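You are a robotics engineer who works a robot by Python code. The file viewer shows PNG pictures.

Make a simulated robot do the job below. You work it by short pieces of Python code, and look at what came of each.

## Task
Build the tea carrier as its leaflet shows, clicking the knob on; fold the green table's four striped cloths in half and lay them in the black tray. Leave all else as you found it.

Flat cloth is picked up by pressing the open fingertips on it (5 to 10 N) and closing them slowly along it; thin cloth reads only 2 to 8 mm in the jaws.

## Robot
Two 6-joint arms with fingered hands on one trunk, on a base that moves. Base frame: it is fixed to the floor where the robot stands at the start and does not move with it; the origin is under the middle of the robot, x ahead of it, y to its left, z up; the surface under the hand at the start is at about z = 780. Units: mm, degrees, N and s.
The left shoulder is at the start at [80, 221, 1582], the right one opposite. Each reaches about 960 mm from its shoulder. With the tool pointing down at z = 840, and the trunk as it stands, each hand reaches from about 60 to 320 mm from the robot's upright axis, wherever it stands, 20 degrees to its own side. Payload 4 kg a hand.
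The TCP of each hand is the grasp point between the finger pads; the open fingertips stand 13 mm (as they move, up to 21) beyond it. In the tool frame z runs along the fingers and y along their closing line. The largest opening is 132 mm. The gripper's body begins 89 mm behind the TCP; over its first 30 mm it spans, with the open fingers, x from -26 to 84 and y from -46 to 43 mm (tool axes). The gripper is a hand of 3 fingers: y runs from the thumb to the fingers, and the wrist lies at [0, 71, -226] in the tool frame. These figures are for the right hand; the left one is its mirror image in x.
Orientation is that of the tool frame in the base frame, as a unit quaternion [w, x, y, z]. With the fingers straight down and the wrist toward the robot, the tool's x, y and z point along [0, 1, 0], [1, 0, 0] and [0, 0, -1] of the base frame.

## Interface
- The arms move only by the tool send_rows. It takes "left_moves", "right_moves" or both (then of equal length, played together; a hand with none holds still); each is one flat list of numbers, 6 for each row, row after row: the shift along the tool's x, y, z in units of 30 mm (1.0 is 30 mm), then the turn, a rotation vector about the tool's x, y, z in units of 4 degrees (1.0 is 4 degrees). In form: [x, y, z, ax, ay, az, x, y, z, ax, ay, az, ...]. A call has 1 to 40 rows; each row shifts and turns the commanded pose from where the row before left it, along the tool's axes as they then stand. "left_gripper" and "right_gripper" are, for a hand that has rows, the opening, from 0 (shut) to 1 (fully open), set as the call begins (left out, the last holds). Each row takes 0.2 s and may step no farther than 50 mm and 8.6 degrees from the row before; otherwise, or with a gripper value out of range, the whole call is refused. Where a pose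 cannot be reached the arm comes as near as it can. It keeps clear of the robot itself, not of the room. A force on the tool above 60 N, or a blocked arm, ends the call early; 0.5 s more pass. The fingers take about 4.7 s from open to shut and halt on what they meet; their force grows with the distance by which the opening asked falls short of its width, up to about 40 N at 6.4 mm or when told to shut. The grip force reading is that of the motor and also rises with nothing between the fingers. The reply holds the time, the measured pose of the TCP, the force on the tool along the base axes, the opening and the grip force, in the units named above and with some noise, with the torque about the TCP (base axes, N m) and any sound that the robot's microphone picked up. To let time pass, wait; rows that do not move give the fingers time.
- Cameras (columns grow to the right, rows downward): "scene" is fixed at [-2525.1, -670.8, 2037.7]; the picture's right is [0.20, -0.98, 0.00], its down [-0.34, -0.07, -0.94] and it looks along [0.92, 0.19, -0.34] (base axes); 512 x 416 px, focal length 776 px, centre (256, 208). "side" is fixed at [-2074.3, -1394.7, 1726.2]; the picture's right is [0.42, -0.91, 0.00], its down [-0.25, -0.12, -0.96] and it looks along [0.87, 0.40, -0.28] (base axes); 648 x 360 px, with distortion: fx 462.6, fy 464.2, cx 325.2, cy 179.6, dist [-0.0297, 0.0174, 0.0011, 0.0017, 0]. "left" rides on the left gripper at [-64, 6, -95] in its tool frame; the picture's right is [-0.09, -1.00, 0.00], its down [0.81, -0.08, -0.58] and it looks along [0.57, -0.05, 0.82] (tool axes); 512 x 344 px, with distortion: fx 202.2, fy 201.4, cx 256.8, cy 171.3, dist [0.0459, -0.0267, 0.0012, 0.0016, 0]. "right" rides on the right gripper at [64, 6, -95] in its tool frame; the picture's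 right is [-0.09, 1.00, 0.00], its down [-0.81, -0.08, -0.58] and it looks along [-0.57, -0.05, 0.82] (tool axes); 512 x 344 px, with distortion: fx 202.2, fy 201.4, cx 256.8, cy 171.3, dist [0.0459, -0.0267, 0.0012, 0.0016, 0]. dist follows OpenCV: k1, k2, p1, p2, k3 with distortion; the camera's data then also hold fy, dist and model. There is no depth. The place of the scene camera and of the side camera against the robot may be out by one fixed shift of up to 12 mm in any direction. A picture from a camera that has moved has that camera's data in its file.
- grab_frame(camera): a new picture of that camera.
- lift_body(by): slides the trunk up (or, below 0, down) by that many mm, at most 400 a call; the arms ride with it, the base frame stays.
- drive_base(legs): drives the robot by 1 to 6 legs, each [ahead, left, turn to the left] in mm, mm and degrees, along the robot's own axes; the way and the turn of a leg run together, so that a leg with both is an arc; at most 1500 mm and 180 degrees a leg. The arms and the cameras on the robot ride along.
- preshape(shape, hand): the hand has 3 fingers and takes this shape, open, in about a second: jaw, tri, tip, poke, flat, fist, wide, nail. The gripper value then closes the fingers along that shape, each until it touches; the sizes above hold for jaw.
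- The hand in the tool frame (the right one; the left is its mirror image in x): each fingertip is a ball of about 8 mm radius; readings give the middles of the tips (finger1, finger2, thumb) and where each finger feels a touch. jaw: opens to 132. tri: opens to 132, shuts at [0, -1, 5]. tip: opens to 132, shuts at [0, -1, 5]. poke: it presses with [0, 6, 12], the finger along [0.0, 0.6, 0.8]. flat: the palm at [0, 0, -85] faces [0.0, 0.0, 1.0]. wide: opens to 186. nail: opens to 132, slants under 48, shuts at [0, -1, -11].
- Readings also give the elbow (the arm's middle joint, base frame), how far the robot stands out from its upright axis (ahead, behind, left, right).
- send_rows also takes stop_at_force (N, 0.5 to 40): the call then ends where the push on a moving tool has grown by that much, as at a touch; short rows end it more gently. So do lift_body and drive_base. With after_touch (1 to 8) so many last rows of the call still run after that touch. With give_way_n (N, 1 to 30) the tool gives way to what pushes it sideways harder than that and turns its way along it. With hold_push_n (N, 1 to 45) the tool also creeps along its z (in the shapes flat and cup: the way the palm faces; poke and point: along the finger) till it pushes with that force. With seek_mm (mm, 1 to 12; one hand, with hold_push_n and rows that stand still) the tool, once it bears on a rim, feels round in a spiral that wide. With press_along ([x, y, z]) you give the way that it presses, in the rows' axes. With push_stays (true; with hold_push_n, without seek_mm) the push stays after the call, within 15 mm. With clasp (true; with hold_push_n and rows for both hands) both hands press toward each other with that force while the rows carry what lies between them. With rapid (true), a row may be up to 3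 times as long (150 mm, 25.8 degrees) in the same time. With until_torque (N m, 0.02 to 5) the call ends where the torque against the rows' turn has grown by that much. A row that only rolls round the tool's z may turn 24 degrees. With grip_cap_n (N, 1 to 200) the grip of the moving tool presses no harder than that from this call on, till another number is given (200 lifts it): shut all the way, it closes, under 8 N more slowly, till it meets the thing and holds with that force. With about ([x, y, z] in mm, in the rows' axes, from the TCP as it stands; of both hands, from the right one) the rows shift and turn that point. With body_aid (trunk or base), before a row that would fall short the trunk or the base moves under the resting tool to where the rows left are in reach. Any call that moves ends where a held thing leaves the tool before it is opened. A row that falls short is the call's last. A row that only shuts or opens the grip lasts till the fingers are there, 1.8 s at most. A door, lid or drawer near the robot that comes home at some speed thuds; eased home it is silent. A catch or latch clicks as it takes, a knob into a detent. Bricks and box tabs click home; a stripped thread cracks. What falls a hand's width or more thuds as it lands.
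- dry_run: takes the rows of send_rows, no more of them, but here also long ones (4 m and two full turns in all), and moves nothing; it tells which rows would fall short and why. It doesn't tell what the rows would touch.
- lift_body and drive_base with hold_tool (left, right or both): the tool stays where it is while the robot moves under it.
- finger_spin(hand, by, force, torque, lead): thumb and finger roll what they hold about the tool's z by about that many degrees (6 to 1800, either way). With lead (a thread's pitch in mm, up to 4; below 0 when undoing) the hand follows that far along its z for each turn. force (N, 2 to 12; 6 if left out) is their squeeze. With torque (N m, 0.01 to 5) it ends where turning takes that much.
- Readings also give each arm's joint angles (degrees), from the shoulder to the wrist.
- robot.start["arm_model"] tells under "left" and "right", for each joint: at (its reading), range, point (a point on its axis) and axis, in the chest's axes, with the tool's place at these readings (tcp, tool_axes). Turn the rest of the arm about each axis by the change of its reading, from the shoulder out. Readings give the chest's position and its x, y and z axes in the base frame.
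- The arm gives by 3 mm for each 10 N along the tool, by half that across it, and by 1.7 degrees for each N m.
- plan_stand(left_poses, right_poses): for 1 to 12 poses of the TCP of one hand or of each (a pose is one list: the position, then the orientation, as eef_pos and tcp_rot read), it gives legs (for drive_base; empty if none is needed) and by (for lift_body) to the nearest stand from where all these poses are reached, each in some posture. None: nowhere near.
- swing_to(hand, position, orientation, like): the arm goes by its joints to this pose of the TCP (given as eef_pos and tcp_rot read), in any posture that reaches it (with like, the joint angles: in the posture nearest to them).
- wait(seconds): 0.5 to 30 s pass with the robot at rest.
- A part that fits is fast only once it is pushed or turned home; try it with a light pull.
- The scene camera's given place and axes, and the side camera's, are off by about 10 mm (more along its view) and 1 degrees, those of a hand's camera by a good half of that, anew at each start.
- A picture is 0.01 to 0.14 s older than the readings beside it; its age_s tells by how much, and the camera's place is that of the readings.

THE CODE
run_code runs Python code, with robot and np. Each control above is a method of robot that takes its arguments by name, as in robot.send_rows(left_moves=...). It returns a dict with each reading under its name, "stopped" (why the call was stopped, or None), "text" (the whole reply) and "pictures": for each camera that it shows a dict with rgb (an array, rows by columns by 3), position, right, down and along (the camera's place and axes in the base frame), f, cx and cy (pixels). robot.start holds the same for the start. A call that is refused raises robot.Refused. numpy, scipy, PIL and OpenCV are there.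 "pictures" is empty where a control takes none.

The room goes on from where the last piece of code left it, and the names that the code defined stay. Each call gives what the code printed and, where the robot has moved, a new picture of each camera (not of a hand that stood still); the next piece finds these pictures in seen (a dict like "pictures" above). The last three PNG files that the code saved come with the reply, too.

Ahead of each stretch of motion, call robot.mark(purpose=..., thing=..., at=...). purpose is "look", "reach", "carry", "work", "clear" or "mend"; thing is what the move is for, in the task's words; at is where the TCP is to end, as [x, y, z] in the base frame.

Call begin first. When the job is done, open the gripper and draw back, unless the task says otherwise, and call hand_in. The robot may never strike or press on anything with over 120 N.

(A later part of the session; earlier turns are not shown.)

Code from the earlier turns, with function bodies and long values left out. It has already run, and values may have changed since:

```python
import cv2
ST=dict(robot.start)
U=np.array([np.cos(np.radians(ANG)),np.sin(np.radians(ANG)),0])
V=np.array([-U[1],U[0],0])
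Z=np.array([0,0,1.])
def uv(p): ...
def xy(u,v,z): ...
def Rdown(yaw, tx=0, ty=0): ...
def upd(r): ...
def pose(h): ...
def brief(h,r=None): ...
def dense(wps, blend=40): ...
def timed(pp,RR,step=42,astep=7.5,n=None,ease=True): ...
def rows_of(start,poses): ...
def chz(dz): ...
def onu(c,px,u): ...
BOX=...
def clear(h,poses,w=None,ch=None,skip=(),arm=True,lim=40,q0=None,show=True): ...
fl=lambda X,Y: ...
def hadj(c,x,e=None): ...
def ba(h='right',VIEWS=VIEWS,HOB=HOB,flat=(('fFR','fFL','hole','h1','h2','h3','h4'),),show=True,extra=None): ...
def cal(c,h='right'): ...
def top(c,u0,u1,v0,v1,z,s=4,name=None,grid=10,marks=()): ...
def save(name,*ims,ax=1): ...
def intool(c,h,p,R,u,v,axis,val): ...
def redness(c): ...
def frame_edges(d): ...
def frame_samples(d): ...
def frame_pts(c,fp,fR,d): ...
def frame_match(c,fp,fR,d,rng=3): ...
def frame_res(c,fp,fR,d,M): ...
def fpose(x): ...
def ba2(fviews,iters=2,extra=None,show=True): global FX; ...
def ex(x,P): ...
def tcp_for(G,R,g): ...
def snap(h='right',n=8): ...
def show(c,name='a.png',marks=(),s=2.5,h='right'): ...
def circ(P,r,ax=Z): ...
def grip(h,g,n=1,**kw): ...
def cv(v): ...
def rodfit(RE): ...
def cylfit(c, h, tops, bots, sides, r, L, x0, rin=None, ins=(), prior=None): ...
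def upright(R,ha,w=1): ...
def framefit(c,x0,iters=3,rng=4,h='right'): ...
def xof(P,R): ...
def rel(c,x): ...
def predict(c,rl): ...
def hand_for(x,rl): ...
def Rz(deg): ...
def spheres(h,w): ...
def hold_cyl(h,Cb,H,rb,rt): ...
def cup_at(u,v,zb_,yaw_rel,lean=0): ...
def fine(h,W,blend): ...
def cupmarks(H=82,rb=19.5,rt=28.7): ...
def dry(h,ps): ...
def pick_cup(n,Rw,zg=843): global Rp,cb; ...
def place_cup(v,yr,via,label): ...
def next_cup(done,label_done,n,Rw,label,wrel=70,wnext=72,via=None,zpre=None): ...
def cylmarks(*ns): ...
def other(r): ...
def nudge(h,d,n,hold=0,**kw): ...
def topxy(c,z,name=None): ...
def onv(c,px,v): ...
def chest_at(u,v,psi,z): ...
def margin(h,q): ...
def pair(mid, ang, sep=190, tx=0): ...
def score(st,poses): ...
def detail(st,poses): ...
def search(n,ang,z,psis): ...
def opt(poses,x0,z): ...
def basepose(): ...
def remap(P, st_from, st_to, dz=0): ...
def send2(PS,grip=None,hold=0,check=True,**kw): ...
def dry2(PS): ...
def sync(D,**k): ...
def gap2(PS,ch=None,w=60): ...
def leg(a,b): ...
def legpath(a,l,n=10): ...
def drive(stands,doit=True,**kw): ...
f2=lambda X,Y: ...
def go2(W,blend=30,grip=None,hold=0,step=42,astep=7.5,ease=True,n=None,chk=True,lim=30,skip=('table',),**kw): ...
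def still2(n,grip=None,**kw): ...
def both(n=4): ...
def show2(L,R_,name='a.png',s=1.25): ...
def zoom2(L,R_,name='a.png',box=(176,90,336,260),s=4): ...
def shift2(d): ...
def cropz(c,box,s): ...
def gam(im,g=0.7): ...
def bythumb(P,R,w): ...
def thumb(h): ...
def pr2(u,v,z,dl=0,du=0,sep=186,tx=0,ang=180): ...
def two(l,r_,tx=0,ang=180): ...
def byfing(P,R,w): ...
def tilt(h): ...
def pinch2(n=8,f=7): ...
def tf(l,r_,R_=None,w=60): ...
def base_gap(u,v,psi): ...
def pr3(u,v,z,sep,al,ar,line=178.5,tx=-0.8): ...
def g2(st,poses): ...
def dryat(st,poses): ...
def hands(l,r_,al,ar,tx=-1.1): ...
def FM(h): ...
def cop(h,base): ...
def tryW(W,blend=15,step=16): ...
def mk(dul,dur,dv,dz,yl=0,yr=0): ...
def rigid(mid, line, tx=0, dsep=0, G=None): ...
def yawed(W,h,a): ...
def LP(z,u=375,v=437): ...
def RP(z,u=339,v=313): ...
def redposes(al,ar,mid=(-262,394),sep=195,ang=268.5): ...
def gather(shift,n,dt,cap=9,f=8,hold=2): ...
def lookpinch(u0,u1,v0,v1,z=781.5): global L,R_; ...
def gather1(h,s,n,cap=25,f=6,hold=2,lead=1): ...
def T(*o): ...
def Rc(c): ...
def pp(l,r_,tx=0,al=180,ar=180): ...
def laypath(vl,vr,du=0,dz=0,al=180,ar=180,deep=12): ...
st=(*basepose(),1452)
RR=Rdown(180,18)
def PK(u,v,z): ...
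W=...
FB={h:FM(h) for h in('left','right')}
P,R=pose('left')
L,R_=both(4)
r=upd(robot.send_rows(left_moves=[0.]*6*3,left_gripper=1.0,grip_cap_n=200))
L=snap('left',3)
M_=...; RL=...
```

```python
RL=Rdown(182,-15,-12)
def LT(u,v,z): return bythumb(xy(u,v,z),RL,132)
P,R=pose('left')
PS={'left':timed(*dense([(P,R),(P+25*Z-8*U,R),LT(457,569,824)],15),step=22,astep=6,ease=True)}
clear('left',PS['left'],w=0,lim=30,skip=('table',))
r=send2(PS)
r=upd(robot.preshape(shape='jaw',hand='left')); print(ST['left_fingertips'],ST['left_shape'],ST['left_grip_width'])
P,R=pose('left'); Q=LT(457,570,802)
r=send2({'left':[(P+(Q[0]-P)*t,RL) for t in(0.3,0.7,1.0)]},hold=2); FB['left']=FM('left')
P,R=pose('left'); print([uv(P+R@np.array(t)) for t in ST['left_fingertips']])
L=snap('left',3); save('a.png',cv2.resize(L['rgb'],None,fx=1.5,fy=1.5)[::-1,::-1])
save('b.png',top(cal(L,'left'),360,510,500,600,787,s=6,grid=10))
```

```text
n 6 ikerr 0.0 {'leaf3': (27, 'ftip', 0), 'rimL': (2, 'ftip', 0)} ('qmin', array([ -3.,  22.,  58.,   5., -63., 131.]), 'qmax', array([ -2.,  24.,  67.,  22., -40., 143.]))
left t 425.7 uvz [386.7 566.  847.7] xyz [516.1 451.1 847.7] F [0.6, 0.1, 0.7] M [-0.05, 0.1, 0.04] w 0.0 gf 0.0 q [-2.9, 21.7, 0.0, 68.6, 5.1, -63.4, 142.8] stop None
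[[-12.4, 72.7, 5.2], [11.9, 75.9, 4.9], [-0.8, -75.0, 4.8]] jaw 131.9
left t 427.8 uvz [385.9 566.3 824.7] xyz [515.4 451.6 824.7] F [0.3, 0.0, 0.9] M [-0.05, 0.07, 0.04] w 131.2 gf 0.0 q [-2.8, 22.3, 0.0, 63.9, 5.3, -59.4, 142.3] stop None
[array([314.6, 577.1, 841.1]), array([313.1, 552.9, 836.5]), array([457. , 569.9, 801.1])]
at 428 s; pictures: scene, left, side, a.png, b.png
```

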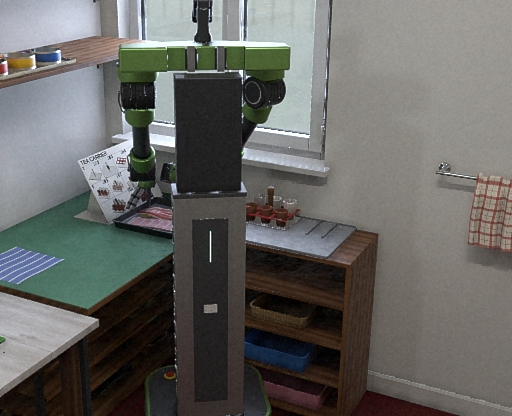

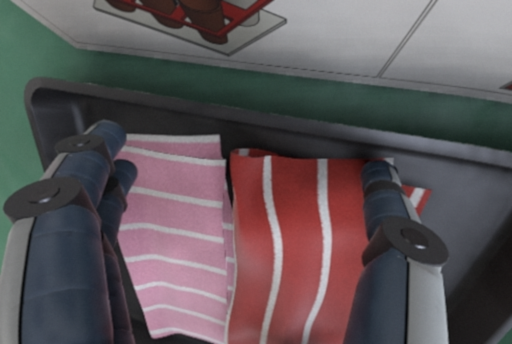

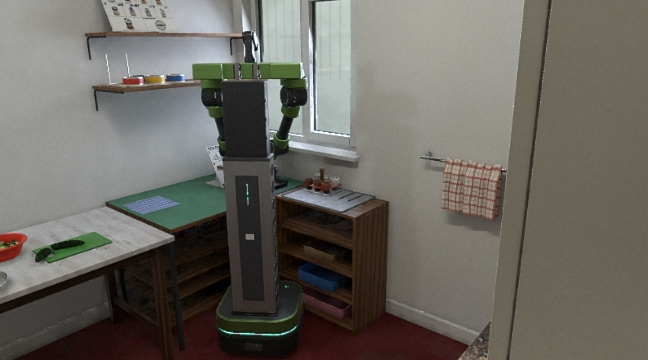

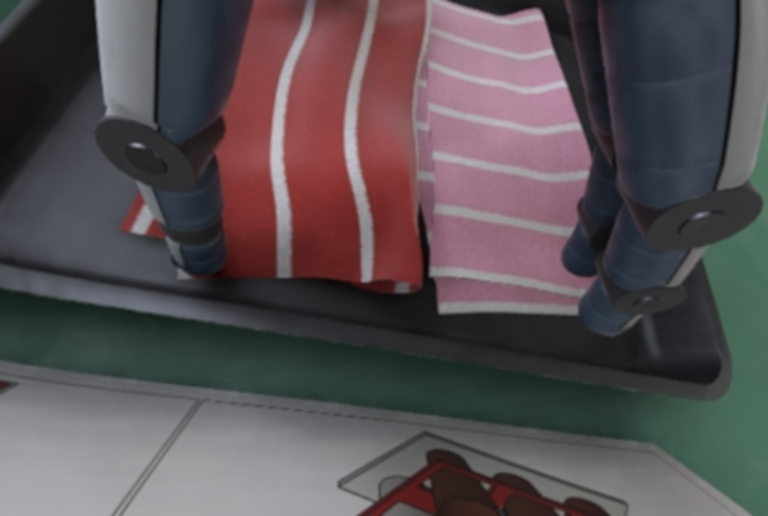

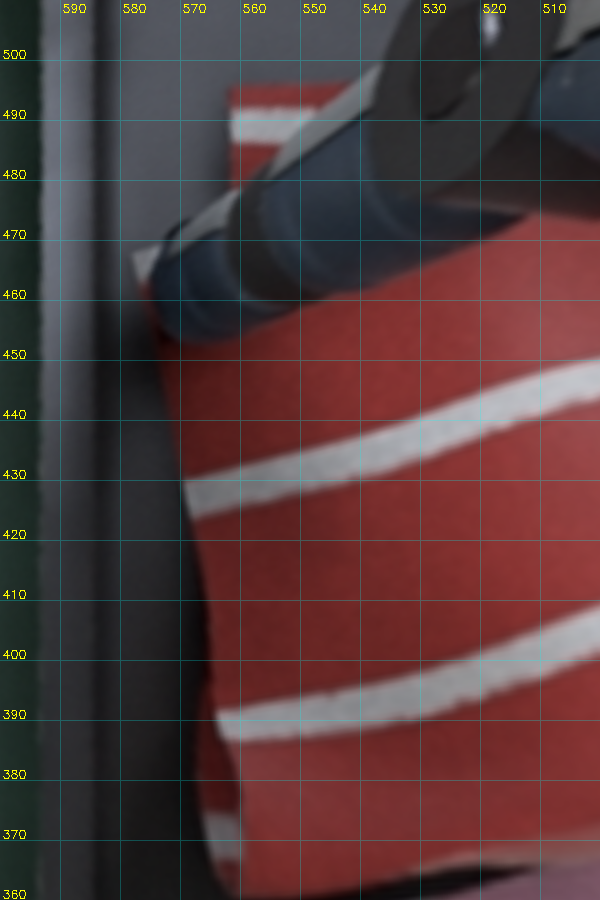

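```python
W=[{'left':LT(458,570.5,791.5),'right':byfing(xy(468,385,799),RR,32.6)}]
r=go2(W,n=4,hold=2,chk=False)
for h in('left','right'): print(h,cop(h,FB[h]))
L,R_=both(3); show2(L,R_,'a.png')
```

```text
left t 429.2 uvz [388.2 567.6 816.6] xyz [517.9 452.3 816.6] F [0.0, 0.5, 4.4] M [-0.21, -0.08, 0.04] w 130.9 gf 0.1 q [-2.8, 22.8, 0.0, 61.6, 5.7, -57.2, 141.9] stop None
right t 429.2 uvz [489.5 385.4 810.9] xyz [570.4 250.6 810.9] F [-0.8, 0.6, 0.8] M [-0.08, -0.03, -0.02] w 32.6 gf 0.0 q [-37.5, 28.3, 0.0, 44.9, -62.1, -66.8, -83.8] stop None
left (3.5, -54, 36)
right (-0.4, 309, 296)
at 429 s; pictures: scene, right, left, side, a.png
```

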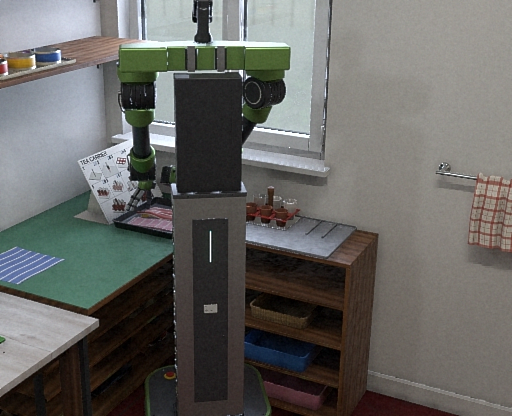

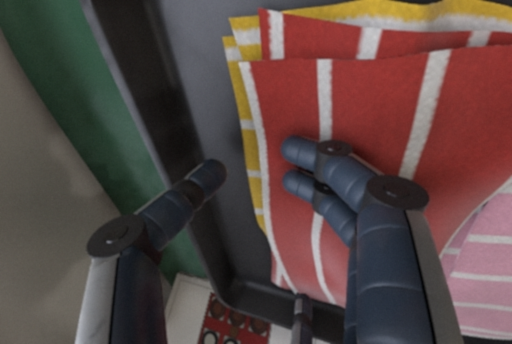

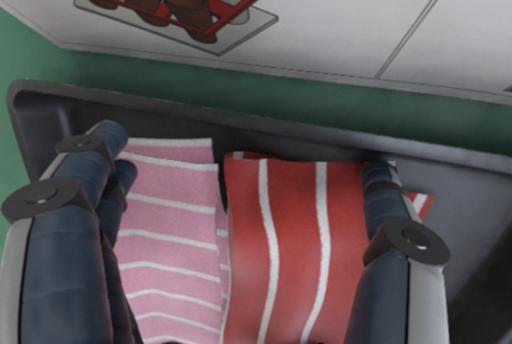

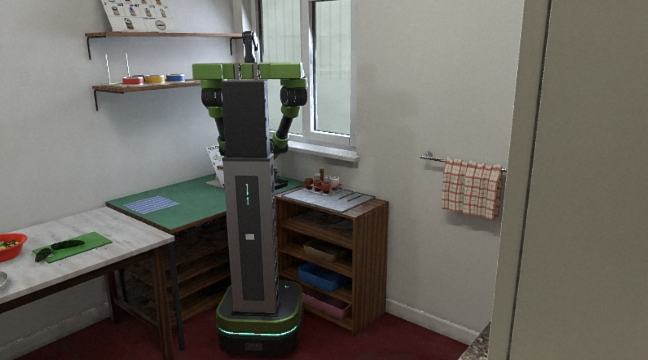

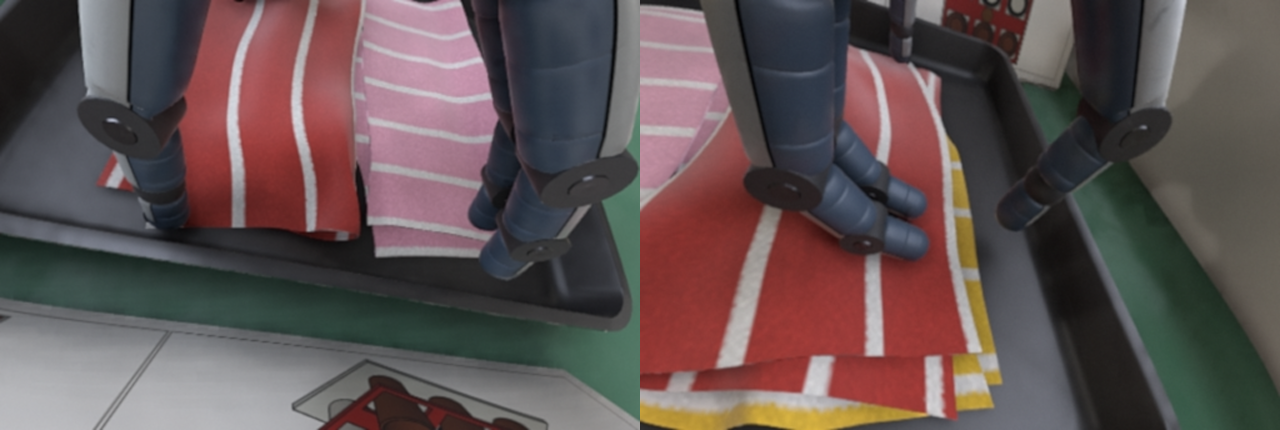

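```python
S={h:pose(h) for h in('left','right')}; d=23*U-3*V
PS={'left':[(S['left'][0]+d*t-0.5*Z,S['left'][1]) for t in(0,0,0,0.15,0.4,0.65,0.88,1.0)],'right':[(S['right'][0]-3.5*t*Z,S['right'][1]) for t in(0.5,1,1,1,1,1,1,1)]}
r=send2(PS,hold=1)
L,R_=both(3); show2(L,R_,'a.png')
save('b.png',top(cal(L,'left'),340,530,400,600,789,s=4,grid=10))
```

```text
left t 431.7 uvz [411.  564.4 816.3] xyz [539.2 443.5 816.3] F [-0.4, 0.7, 5.1] M [-0.16, -0.17, 0.06] w 130.9 gf 0.0 q [-4.4, 26.4, 0.0, 55.9, 4.7, -54.7, 143.7] stop None
right t 431.7 uvz [489.1 385.4 808.4] xyz [570.  250.7 808.4] F [-0.2, 0.8, 3.8] M [-0.1, 0.15, -0.03] w 32.3 gf 0.1 q [-37.5, 28.6, 0.0, 44.0, -62.3, -66.5, -83.2] stop None
at 432 s; pictures: scene, left, side, a.png, b.png
```

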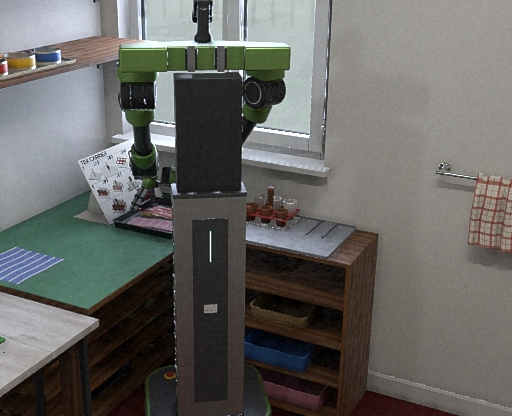

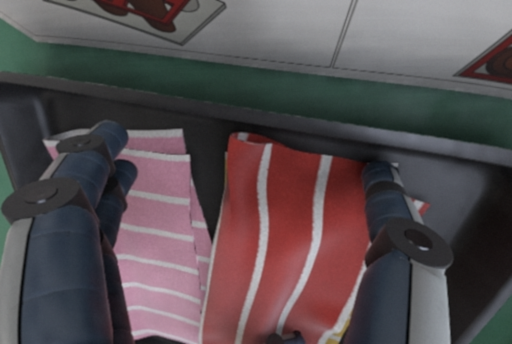

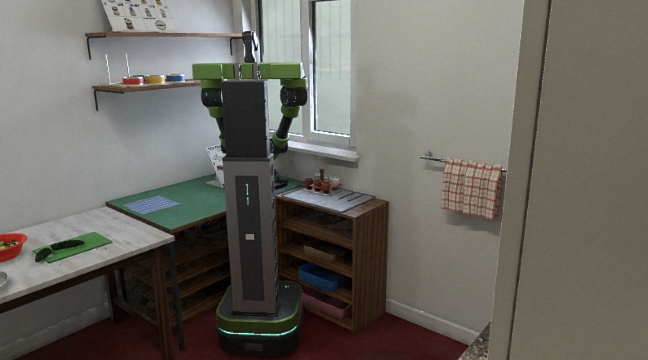

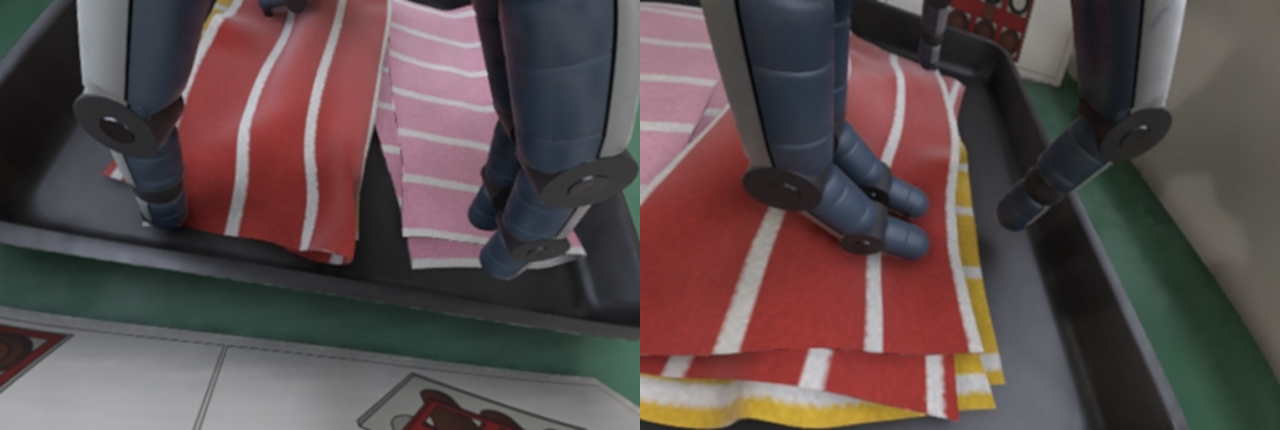

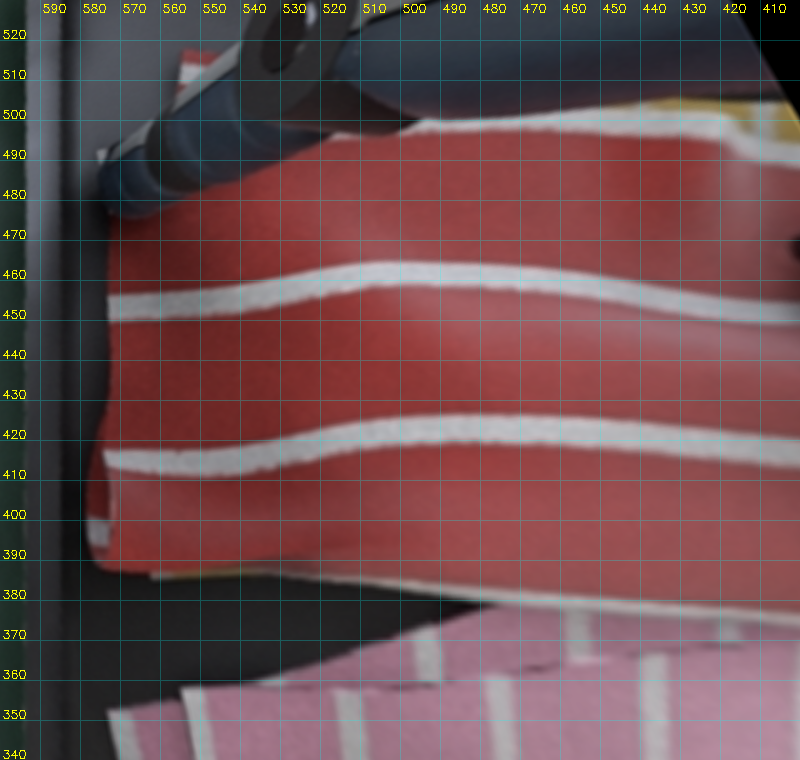

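```python
def byf1(P,R,w,x): return (P-R@np.array([x,w/2+7.5,5.]),R)
PLp=pose('left')
for ar,txr,ty,vv in((180,10,-20,490),(180,8,-25,495),(170,10,-22,490),(190,10,-22,490),(180,6,-28,505),(165,8,-25,500)):
    RR2=Rdown(ar,txr,ty)
    xs=min((-12,12),key=lambda x:(RR2@np.array([x,0,0]))[2])
    M_=[{'left':PLp,'right':byf1(xy(u,vv,796),RR2,32.6,xs)} for u in(485,462)]
    tips=[uv(M_[0]['right'][0]+RR2@np.array(t)) for t in([-xs,24,5],[0,-25,4])]
    print(ar,txr,ty,vv,round(score(st,M_),1),gap2({h:[m[h] for m in M_] for h in('left','right')},w=132),gap2({h:[m[h] for m in M_] for h in('left','right')},w=33),dryat(st,M_)[:90],tips); clear('right',[m['right'] for m in M_],lim=30,skip=('table',))
```

```text
180 10 -20 490 -10.0 -3 -3 right hand would fall short: row 1, 2 (row 1: the arm is stretched; short by 21.0 mm and 3 [array([483.4, 512.6, 804. ]), array([532.2, 500.9, 809.4])]
n 2 ikerr 10.0 {'rimF': (7, 'ttip', 0)} ('qmin', array([-36.,  46.,  12., -69., -42., -57.]), 'qmax', array([-33.,  46.,  12., -69., -40., -56.]))
180 8 -25 495 -5.3 3 3 right hand would fall short: row 1 (row 1: the arm is stretched; short by 10.0 mm and 2.0  [array([483.4, 516.8, 806. ]), array([532.5, 505.5, 808.7])]
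n 2 ikerr 5.3 {'rimF': (7, 'ttip', 0)} ('qmin', array([-35.,  46.,   7., -74., -37., -52.]), 'qmax', array([-32.,  48.,  12., -71., -36., -47.]))
170 10 -22 490 -13.5 -4 -4 right hand would fall short: row 1, 2 (row 1: the arm is stretched; short by 33.0 mm and 7 [array([487.1, 512.2, 804.8]), array([533.3, 492.4, 809.8])]
n 2 ikerr 13.6 {'rimF': (6, 'ttip', 0)} ('qmin', array([-37.,  46.,  12., -68., -49., -49.]), 'qmax', array([-35.,  46.,  12., -68., -47., -48.]))
190 10 -22 490 -1.6 -2 -2 ok [array([479.4, 511.6, 804.8]), array([529.5, 508.8, 809.8])]
n 2 ikerr 2.2 {'rimF': (10, 'ttip', 0)} ('qmin', array([-34.,  46.,   2., -81., -30., -60.]), 'qmax', array([-31.,  50.,  12., -73., -30., -48.]))
180 6 -28 505 -8.2 5 5 right hand would fall short: row 1 (row 1: the arm is stretched; short by 17.0 mm and 4.0  [array([483.6, 526.2, 807.2]), array([532.9, 515.1, 807.6])]
n 2 ikerr 8.3 {'rimF': (6, 't', 0)} ('qmin', array([-34.,  45.,  12., -70., -34., -50.]), 'qmax', array([-31.,  46.,  12., -70., -32., -49.]))
165 8 -25 500 -18.0 -6 -6 right hand would fall short: row 1, 2 (row 1: the arm is stretched; short by 41.0 mm and 9 [array([489.1, 521.4, 806. ]), array([533.6, 497.8, 808.7])]
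n 2 ikerr 18.0 {'rimF': (6, 'ttip', 0)} ('qmin', array([-37.,  46.,  12., -67., -50., -45.]), 'qmax', array([-35.,  46.,  12., -66., -48., -44.]))
at 432 s; pictures: scene, side
```

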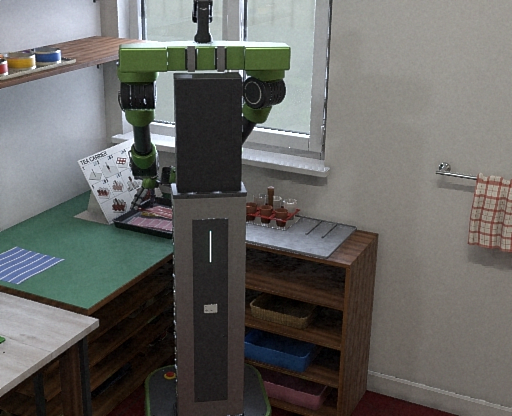

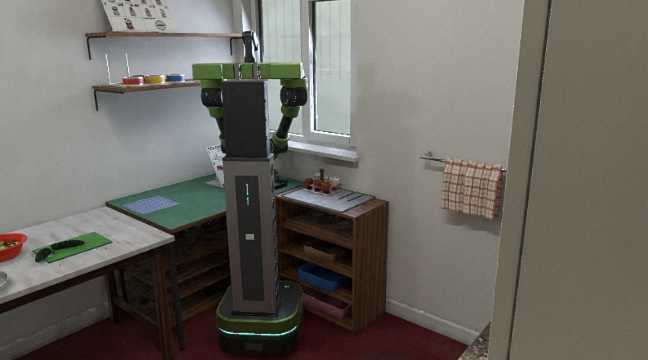

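```python
for ar,txr,ty,vv in((195,-14,-15,500),(200,-14,-15,505),(205,-14,-12,505),(195,-14,-22,505),(210,-14,-15,510),(200,-16,-20,510)):
    RR2=Rdown(ar,txr,ty)
    M_=[{'left':PLp,'right':bythumb(xy(u,vv,796),RR2,110)} for u in(487,464)]
    tips=[uv(M_[0]['right'][0]+RR2@np.array(t)) for t in([-12,63,5],[12,63,5])]
    print(ar,txr,ty,vv,round(score(st,M_),1),gap2({h:[m[h] for m in M_] for h in('left','right')},w=125),dryat(st,M_)[:90],tips); clear('right',[m['right'] for m in M_],w=110,lim=30,skip=('table',))
```

```text
195 -14 -15 500 6.8 -15 ok [array([365.9, 479.8, 828.7]), array([370.4, 457. , 822.7])]
n 2 ikerr 0.0 {} ('qmin', array([ -33.,   40.,   22.,  -19.,  -47., -110.]), 'qmax', array([ -31.,   45.,   31.,  -19.,  -42., -110.]))
200 -14 -15 505 -1.1 -17 ok [array([368.1, 474.3, 828.7]), array([374.6, 452. , 822.7])]
n 2 ikerr 0.0 {} ('qmin', array([ -33.,   41.,   13.,  -18.,  -44., -116.]), 'qmax', array([ -31.,   49.,   29.,  -16.,  -36., -115.]))
205 -14 -12 505 -3.6 -17 right hand would fall short: row 1, 2 (row 1: the arm is stretched; short by 4.0 mm and 1. [array([371. , 464.1, 828.1]), array([379.9, 442.3, 823.2])]
n 2 ikerr 3.6 {} ('qmin', array([ -33.,   50.,    2.,  -20.,  -36., -122.]), 'qmax', array([ -31.,   55.,   12.,  -16.,  -32., -117.]))
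195 -14 -22 505 17.8 -9 ok [array([366.3, 484.6, 830.1]), array([370. , 462.5, 821.3])]
n 2 ikerr 0.0 {} ('qmin', array([ -32.,   35.,   33.,  -15.,  -44., -111.]), 'qmax', array([ -30.,   38.,   39.,  -14.,  -41., -109.]))
210 -14 -15 510 -2.5 -18 ok [array([375.2, 459.1, 828.7]), array([385.5, 438.3, 822.7])]
n 2 ikerr 2.6 {} ('qmin', array([ -31.,   50.,    2.,  -12.,  -33., -132.]), 'qmax', array([ -29.,   54.,   12.,   -9.,  -29., -127.]))
200 -16 -20 510 4.4 -18 ok [array([369.6, 479.6, 833.9]), array([375.2, 457.7, 826. ])]
n 2 ikerr 0.0 {} ('qmin', array([ -31.,   40.,   19.,  -10.,  -42., -120.]), 'qmax', array([ -29.,   46.,   31.,  -10.,  -37., -118.]))
at 432 s; pictures: scene, side
```

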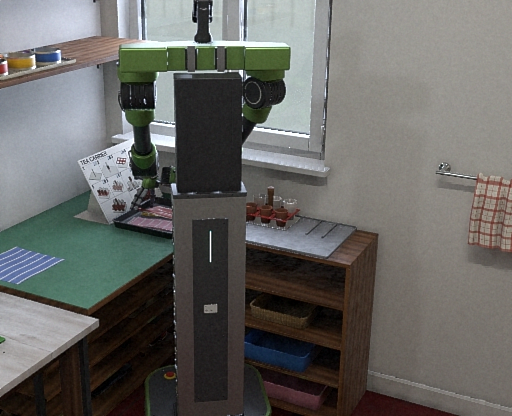

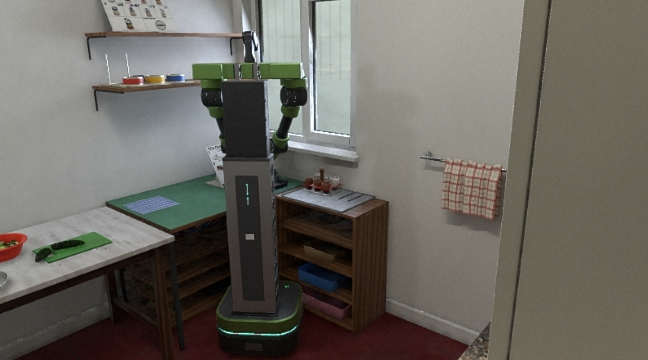

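```python
TH=PLp[0]+PLp[1]@np.array([0,-74.5,4.]); print(uv(TH))
for tyl,ar,txr,ty,vv in((-6,190,-14,-28,502),(-5,185,-14,-30,505),(-6,195,-14,-30,502),(-8,190,-12,-32,502),(-4,190,-14,-28,508)):
    RR2=Rdown(ar,txr,ty); PL2=bythumb(TH,Rdown(182,-15,tyl),132)
    M_=[{'left':PL2,'right':bythumb(xy(u,vv,796),RR2,110)} for u in(487,464)]
    tips=[uv(M_[0]['right'][0]+RR2@np.array(t)) for t in([-12,63,5],[12,63,5])]
    print(tyl,ar,txr,ty,vv,round(score(st,M_),1),gap2({h:[m[h] for m in M_] for h in('left','right')},w=125),dryat(st,M_)[:90],tips)
    clear('right',[m['right'] for m in M_],w=110,lim=30,skip=('table',)); clear('left',[PL2],lim=40,skip=('table',))
```

```text
[482.1 567.7 794. ]
-6 190 -14 -28 502 26.0 17 ok [array([365.3, 491.8, 831.2]), array([366.3, 470.4, 820.3])]
n 2 ikerr 0.0 {} ('qmin', array([ -32.,   30.,   41.,  -16.,  -43., -103.]), 'qmax', array([ -30.,   33.,   45.,  -15.,  -40., -101.]))
n 1 ikerr 0.0 {'leaf2': (25, 'cam', 0), 'leaf3': (32, 'ftip', 0), 'rimL': (14, 'ttip', 0)} ('qmin', array([ -2.,  30.,  50.,  10., -57., 143.]), 'qmax', array([ -2.,  30.,  50.,  10., -57., 143.]))
-5 185 -14 -30 505 25.9 17 ok [array([365. , 505.3, 831.6]), array([363.9, 484.3, 819.9])]
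n 2 ikerr 0.0 {} ('qmin', array([-33.,  30.,  41., -21., -42., -93.]), 'qmax', array([-31.,  32.,  45., -20., -40., -91.]))
n 1 ikerr 0.0 {'leaf2': (23, 'cam', 0), 'leaf3': (32, 'f', 0), 'rimL': (14, 'ttip', 0)} ('qmin', array([ -2.,  31.,  49.,  11., -57., 142.]), 'qmax', array([ -2.,  31.,  49.,  11., -57., 142.]))
-6 195 -14 -30 502 27.2 23 ok [array([366.8, 481.1, 831.6]), array([369.4, 460.2, 819.9])]
n 2 ikerr 0.0 {} ('qmin', array([ -30.,   29.,   42.,  -10.,  -40., -113.]), 'qmax', array([ -28.,   32.,   47.,   -8.,  -38., -110.]))
n 1 ikerr 0.0 {'leaf2': (25, 'cam', 0), 'leaf3': (32, 'ftip', 0), 'rimL': (14, 'ttip', 0)} ('qmin', array([ -2.,  30.,  50.,  10., -57., 143.]), 'qmax', array([ -2.,  30.,  50.,  10., -57., 143.]))
-8 190 -12 -32 502 28.6 22 ok [array([364.4, 491.3, 827.7]), array([365.3, 470.8, 815.3])]
n 2 ikerr 0.0 {} ('qmin', array([ -32.,   27.,   45.,  -18.,  -39., -100.]), 'qmax', array([-30.,  29.,  49., -16., -37., -98.]))
n 1 ikerr 0.0 {'leaf2': (30, 'cam', 0), 'leaf3': (32, 'ftip', 0), 'rimL': (14, 'ttip', 0)} ('qmin', array([ -3.,  29.,  51.,   8., -56., 143.]), 'qmax', array([ -3.,  29.,  51.,   8., -56., 143.]))
-4 190 -14 -28 508 23.1 15 ok [array([365.3, 497.8, 831.2]), array([366.3, 476.4, 820.3])]
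n 2 ikerr 0.0 {} ('qmin', array([ -32.,   32.,   38.,  -17.,  -42., -102.]), 'qmax', array([ -30.,   34.,   43.,  -16.,  -39., -100.]))
n 1 ikerr 0.0 {'leaf2': (21, 'cam', 0), 'leaf3': (31, 'f', 0), 'rimL': (14, 'ttip', 0)} ('qmin', array([ -2.,  31.,  48.,  12., -57., 142.]), 'qmax', array([ -2.,  31.,  48.,  12., -57., 142.]))
at 432 s; pictures: scene, side
```

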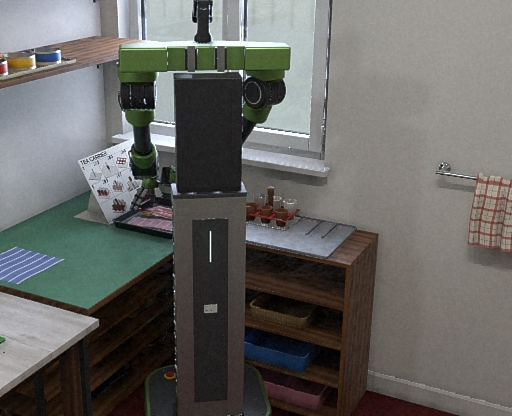

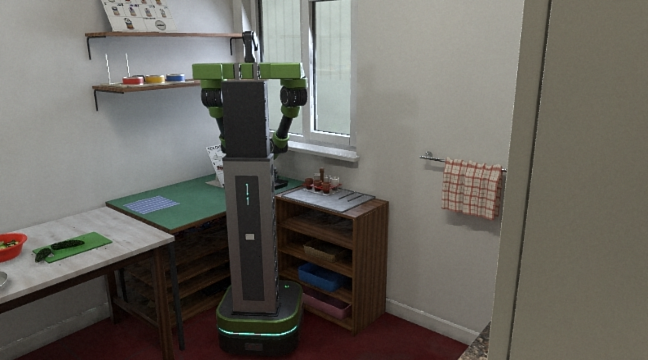

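```python
RR2=Rdown(193,-14,-32); PL2=bythumb(TH,Rdown(182,-15,-5),132)
def RT(u,v,z): return bythumb(xy(u,v,z),RR2,110)
M_=[{'left':PL2,'right':RT(u,513,796)} for u in(487,464)]
print(round(score(st,M_),1),gap2({h:[m[h] for m in M_] for h in('left','right')},w=125),dryat(st,M_)[:90])
P,R=pose('right')
r=send2({'right':[(P+8*Z,R),(P+22*Z-4*U,R)]})
P,R=pose('right')
wp=[(P,R),(xy(440,420,850),Rdown(186,0,-16)),RT(487,508,822),RT(487,513,808)]
PR_=timed(*dense(wp,25),step=12,astep=4,ease=True); n_=len(PR_); print(n_)
PLs=[bythumb(TH,Rdown(182,-15,-12+7*min(1,(i+1)/6)),132) for i in range(n_)]
PS={'left':PLs,'right':PR_}
g=gap2(PS,w=125); print('gap',g); b,e=clear('right',PR_,w=110,lim=30,skip=('table',)); assert g>8 and e<1.5 and all(x[0]>2 for x in b.values())
a={h+'_moves':rows_of(pose(h),PS[h])+[0.]*12 for h in PS}
t=robot.dry_run(**a)['text']; assert 'short' not in t,t
r=upd(robot.send_rows(**a,right_gripper=110/132)); brief('left'); brief('right'); print(ST['right_fingertips'])
FB['right']=FM('right')
L,R_=both(3); show2(L,R_,'a.png')
save('b.png',top(cal(R_,'right'),380,540,440,600,790,s=4,grid=10))
```

```text
23.9 17 ok
right t 432.7 uvz [485.1 384.9 829.2] xyz [566.  251.2 829.2] F [-0.7, 0.8, 0.4] M [-0.11, -0.06, -0.05] w 32.3 gf 0.0 q [-37.9, 26.2, 0.0, 51.7, -60.5, -69.4, -87.9] stop None
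15
gap 18
n 15 ikerr 0.0 {'rimF': (25, 'ttip', 0)} ('qmin', array([ -37.,   20.,   44.,  -58.,  -68., -109.]), 'qmax', array([-29.,  32.,  68.,  -9., -38., -89.]))
left t 436.1 uvz [411.2 565.2 816.7] xyz [539.6 444.2 816.7] F [1.2, 0.8, 3.8] M [-0.11, -0.21, 0.06] w 129.5 gf 0.0 q [-2.0, 29.9, 0.0, 51.0, 11.0, -57.6, 142.6] stop None
right t 436.1 uvz [428.8 497.  826.6] xyz [539.6 373.8 826.6] F [1.5, -0.7, 0.9] M [0.01, 0.23, 0.19] w 110.2 gf 0.1 q [-28.9, 31.0, 0.0, 45.2, -9.6, -38.8, -108.3] stop None
[[11.8, 63.8, 4.7], [-12.4, 62.5, 4.9], [0.1, -63.6, 4.1]]
at 436 s; pictures: scene, right, left, side, a.png, b.png
```

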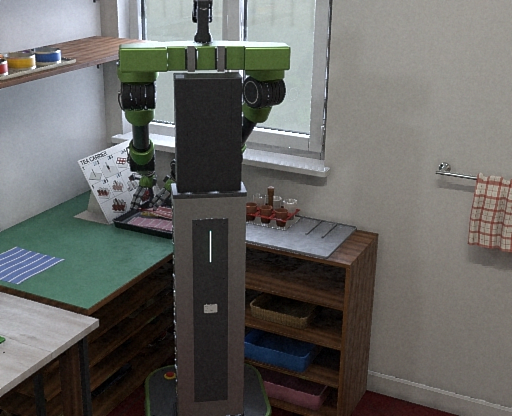

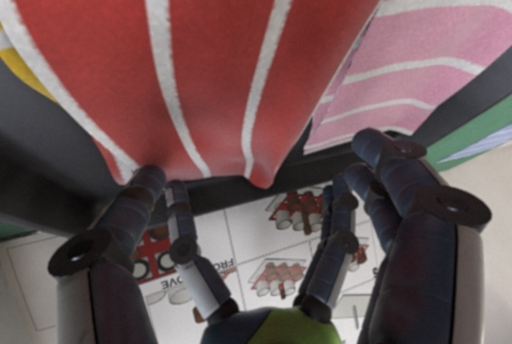

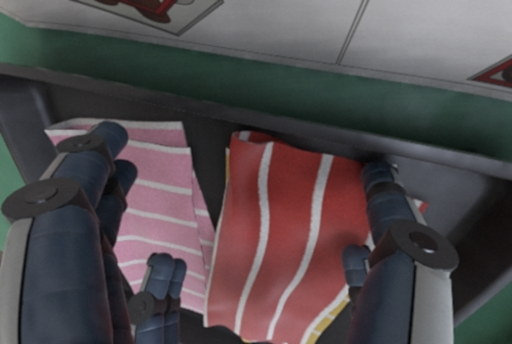

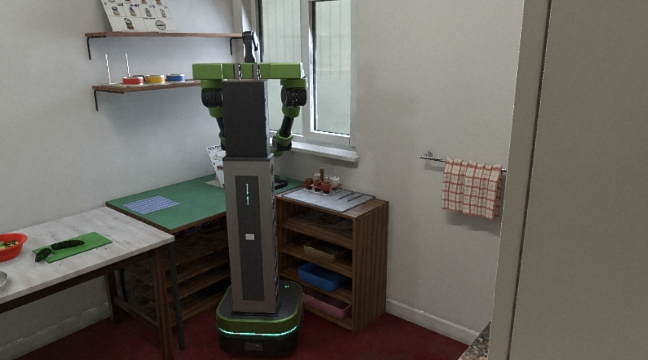

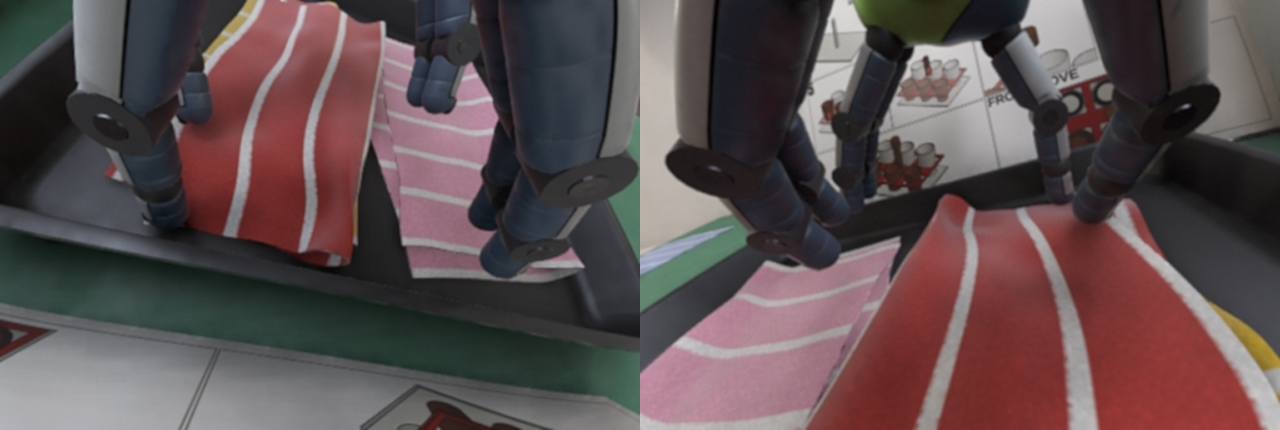

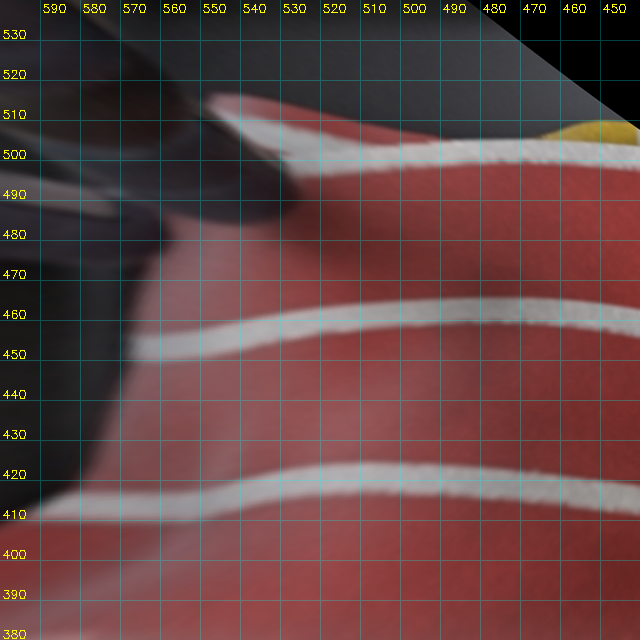

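```python
P,R=pose('right'); Q=RT(487,514,795)
r=send2({'right':[(P+(Q[0]-P)*t,RR2) for t in(0.4,0.8,1.0)]},hold=2); print(cop('right',FB['right']))
f=ST['right_contact_force'][2]-FB['right'][0][2]; dz=float(np.clip((f-4.5)*0.4,-2,2)); print(f,dz)
P,R=pose('right'); d=-19*U+5*V
r=send2({'right':[(P+dz*Z,R)]+[(P+dz*Z+d*t,R) for t in(0.15,0.4,0.65,0.88,1.0)]},hold=1)
L,R_=both(3); show2(L,R_,'a.png')
save('b.png',top(cal(L,'left'),340,540,400,600,790,s=3.5,grid=10),top(cal(R_,'right'),340,540,400,600,790,s=3.5,grid=10))
```

```text
right t 437.6 uvz [429.  499.1 814.9] xyz [540.3 375.8 814.9] F [0.3, -0.2, 3.9] M [-0.11, 0.02, 0.12] w 107.8 gf 0.1 q [-29.1, 32.6, 0.0, 40.1, -11.3, -35.1, -106.7] stop None
(3.0, -82, 34)
3.0 -0.6000000000000001
right t 439.4 uvz [410.5 504.6 814.9] xyz [523.8 385.7 814.9] F [3.6, -0.7, 4.8] M [-0.07, 0.03, 0.18] w 109.8 gf 0.1 q [-31.2, 31.7, 0.0, 41.8, -13.5, -36.0, -103.3] stop None
at 440 s; pictures: scene, right, side, a.png, b.png
```

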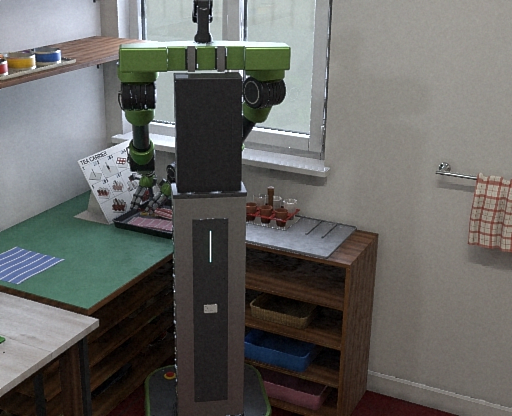

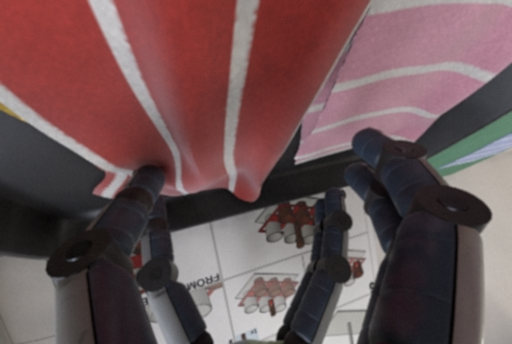

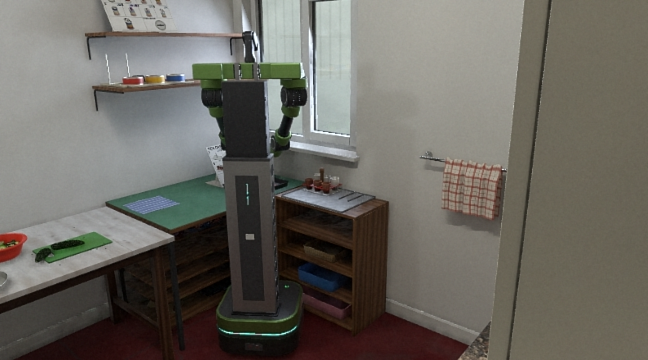

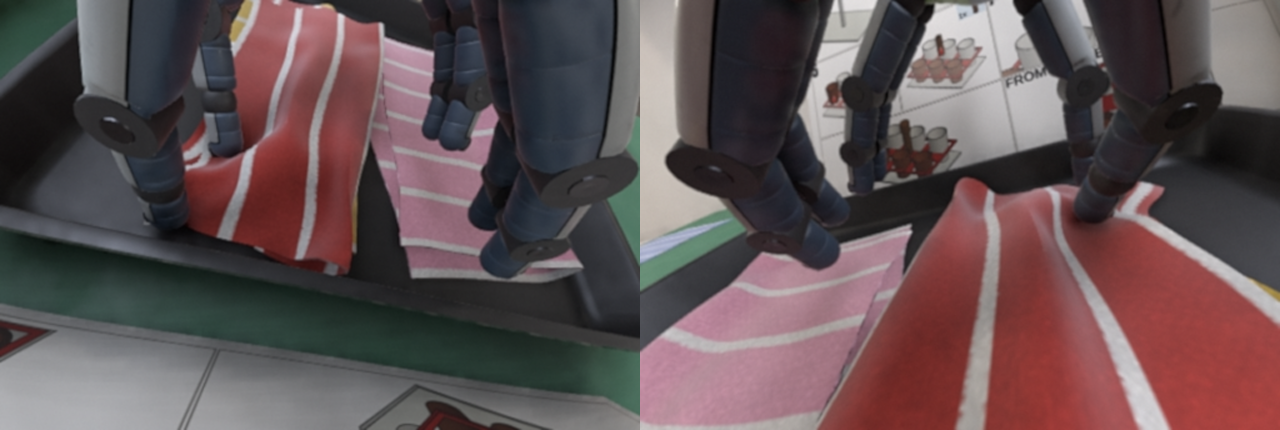

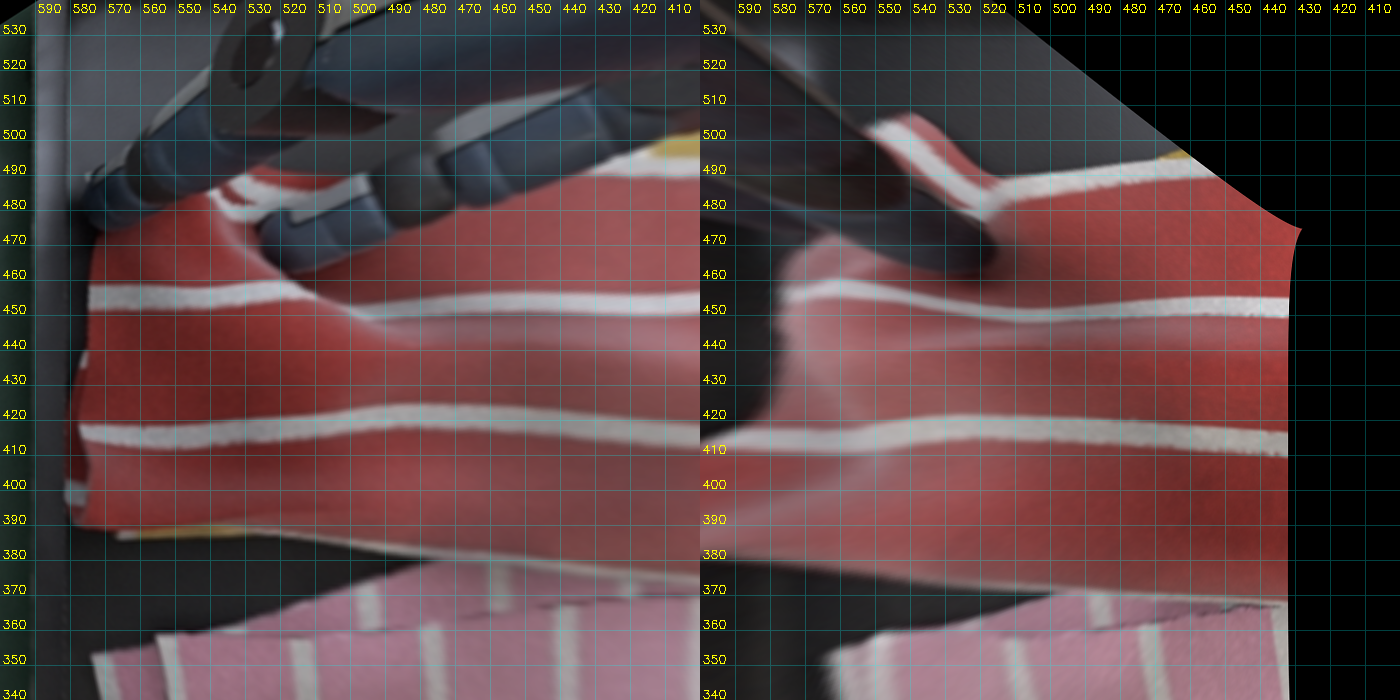

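```python
P,R=pose('right'); d=20*U-1*V
r=send2({'right':[(P+d*t,R) for t in(0.2,0.5,0.8,1.0)]},hold=1)
S=shift2(22*Z)
W=[S,{'left':(xy(385,545,865),Rdown(181,-9,-3)),'right':(xy(395,425,872),Rdown(187,-8,-18))},hands((345,535,900),(345,352,900),180,180,0)]
D_={h:dense([pose(h)]+[w[h] for w in W],15) for h in('left','right')}; PS=sync(D_,step=22,astep=5); print(gap2(PS,w=125))
robot.mark(purpose='clear',thing='red striped cloth',at=[float(x) for x in W[-1]['right'][0]])
assert gap2(PS,w=125)>8
for h in PS: clear(h,PS[h],lim=25,skip=('table',))
r=send2(PS)
L,R_=both(4); show2(L,R_,'a.png')
tl=top(cal(L,'left'),200,560,270,620,792,s=1.8,grid=20); tr=top(cal(R_,'right'),200,560,270,620,792,s=1.8,grid=20); save('b.png',tl,tr)
```

```text
right t 441.2 uvz [429.  503.1 814.5] xyz [541.3 379.7 814.5] F [0.2, 0.2, 5.6] M [-0.15, 0.01, 0.19] w 108.5 gf 0.0 q [-29.2, 33.7, 0.0, 38.1, -11.7, -34.0, -106.2] stop None
14
n 11 ikerr 0.0 {'rimL': (13, 'ttip', 0)} ('qmin', array([ -2.,  10.,  51.,  11., -72., 138.]), 'qmax', array([  6.,  30.,  92.,  26., -58., 143.]))
n 11 ikerr 0.0 {} ('qmin', array([ -45.,   15.,   41.,  -39.,  -92., -107.]), 'qmax', array([ -29.,   33.,   86.,  -11.,  -36., -104.]))
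left t 444.2 uvz [344.9 535.3 898.4] xyz [467.9 431.9 898.4] F [0.4, -0.3, 0.3] M [0.06, 0.07, 0.0] w 130.2 gf 0.1 q [5.9, 10.1, 0.0, 92.3, 26.2, -72.3, 137.8] stop None
right t 444.2 uvz [345.4 351.3 899.9] xyz [422.4 253.6 899.9] F [0.2, 0.4, 0.4] M [-0.06, 0.07, -0.01] w 109.5 gf 0.1 q [-45.0, 15.0, 0.0, 85.9, -39.1, -92.4, -104.2] stop None
at 444 s; pictures: scene, right, left, side, a.png, b.png
```

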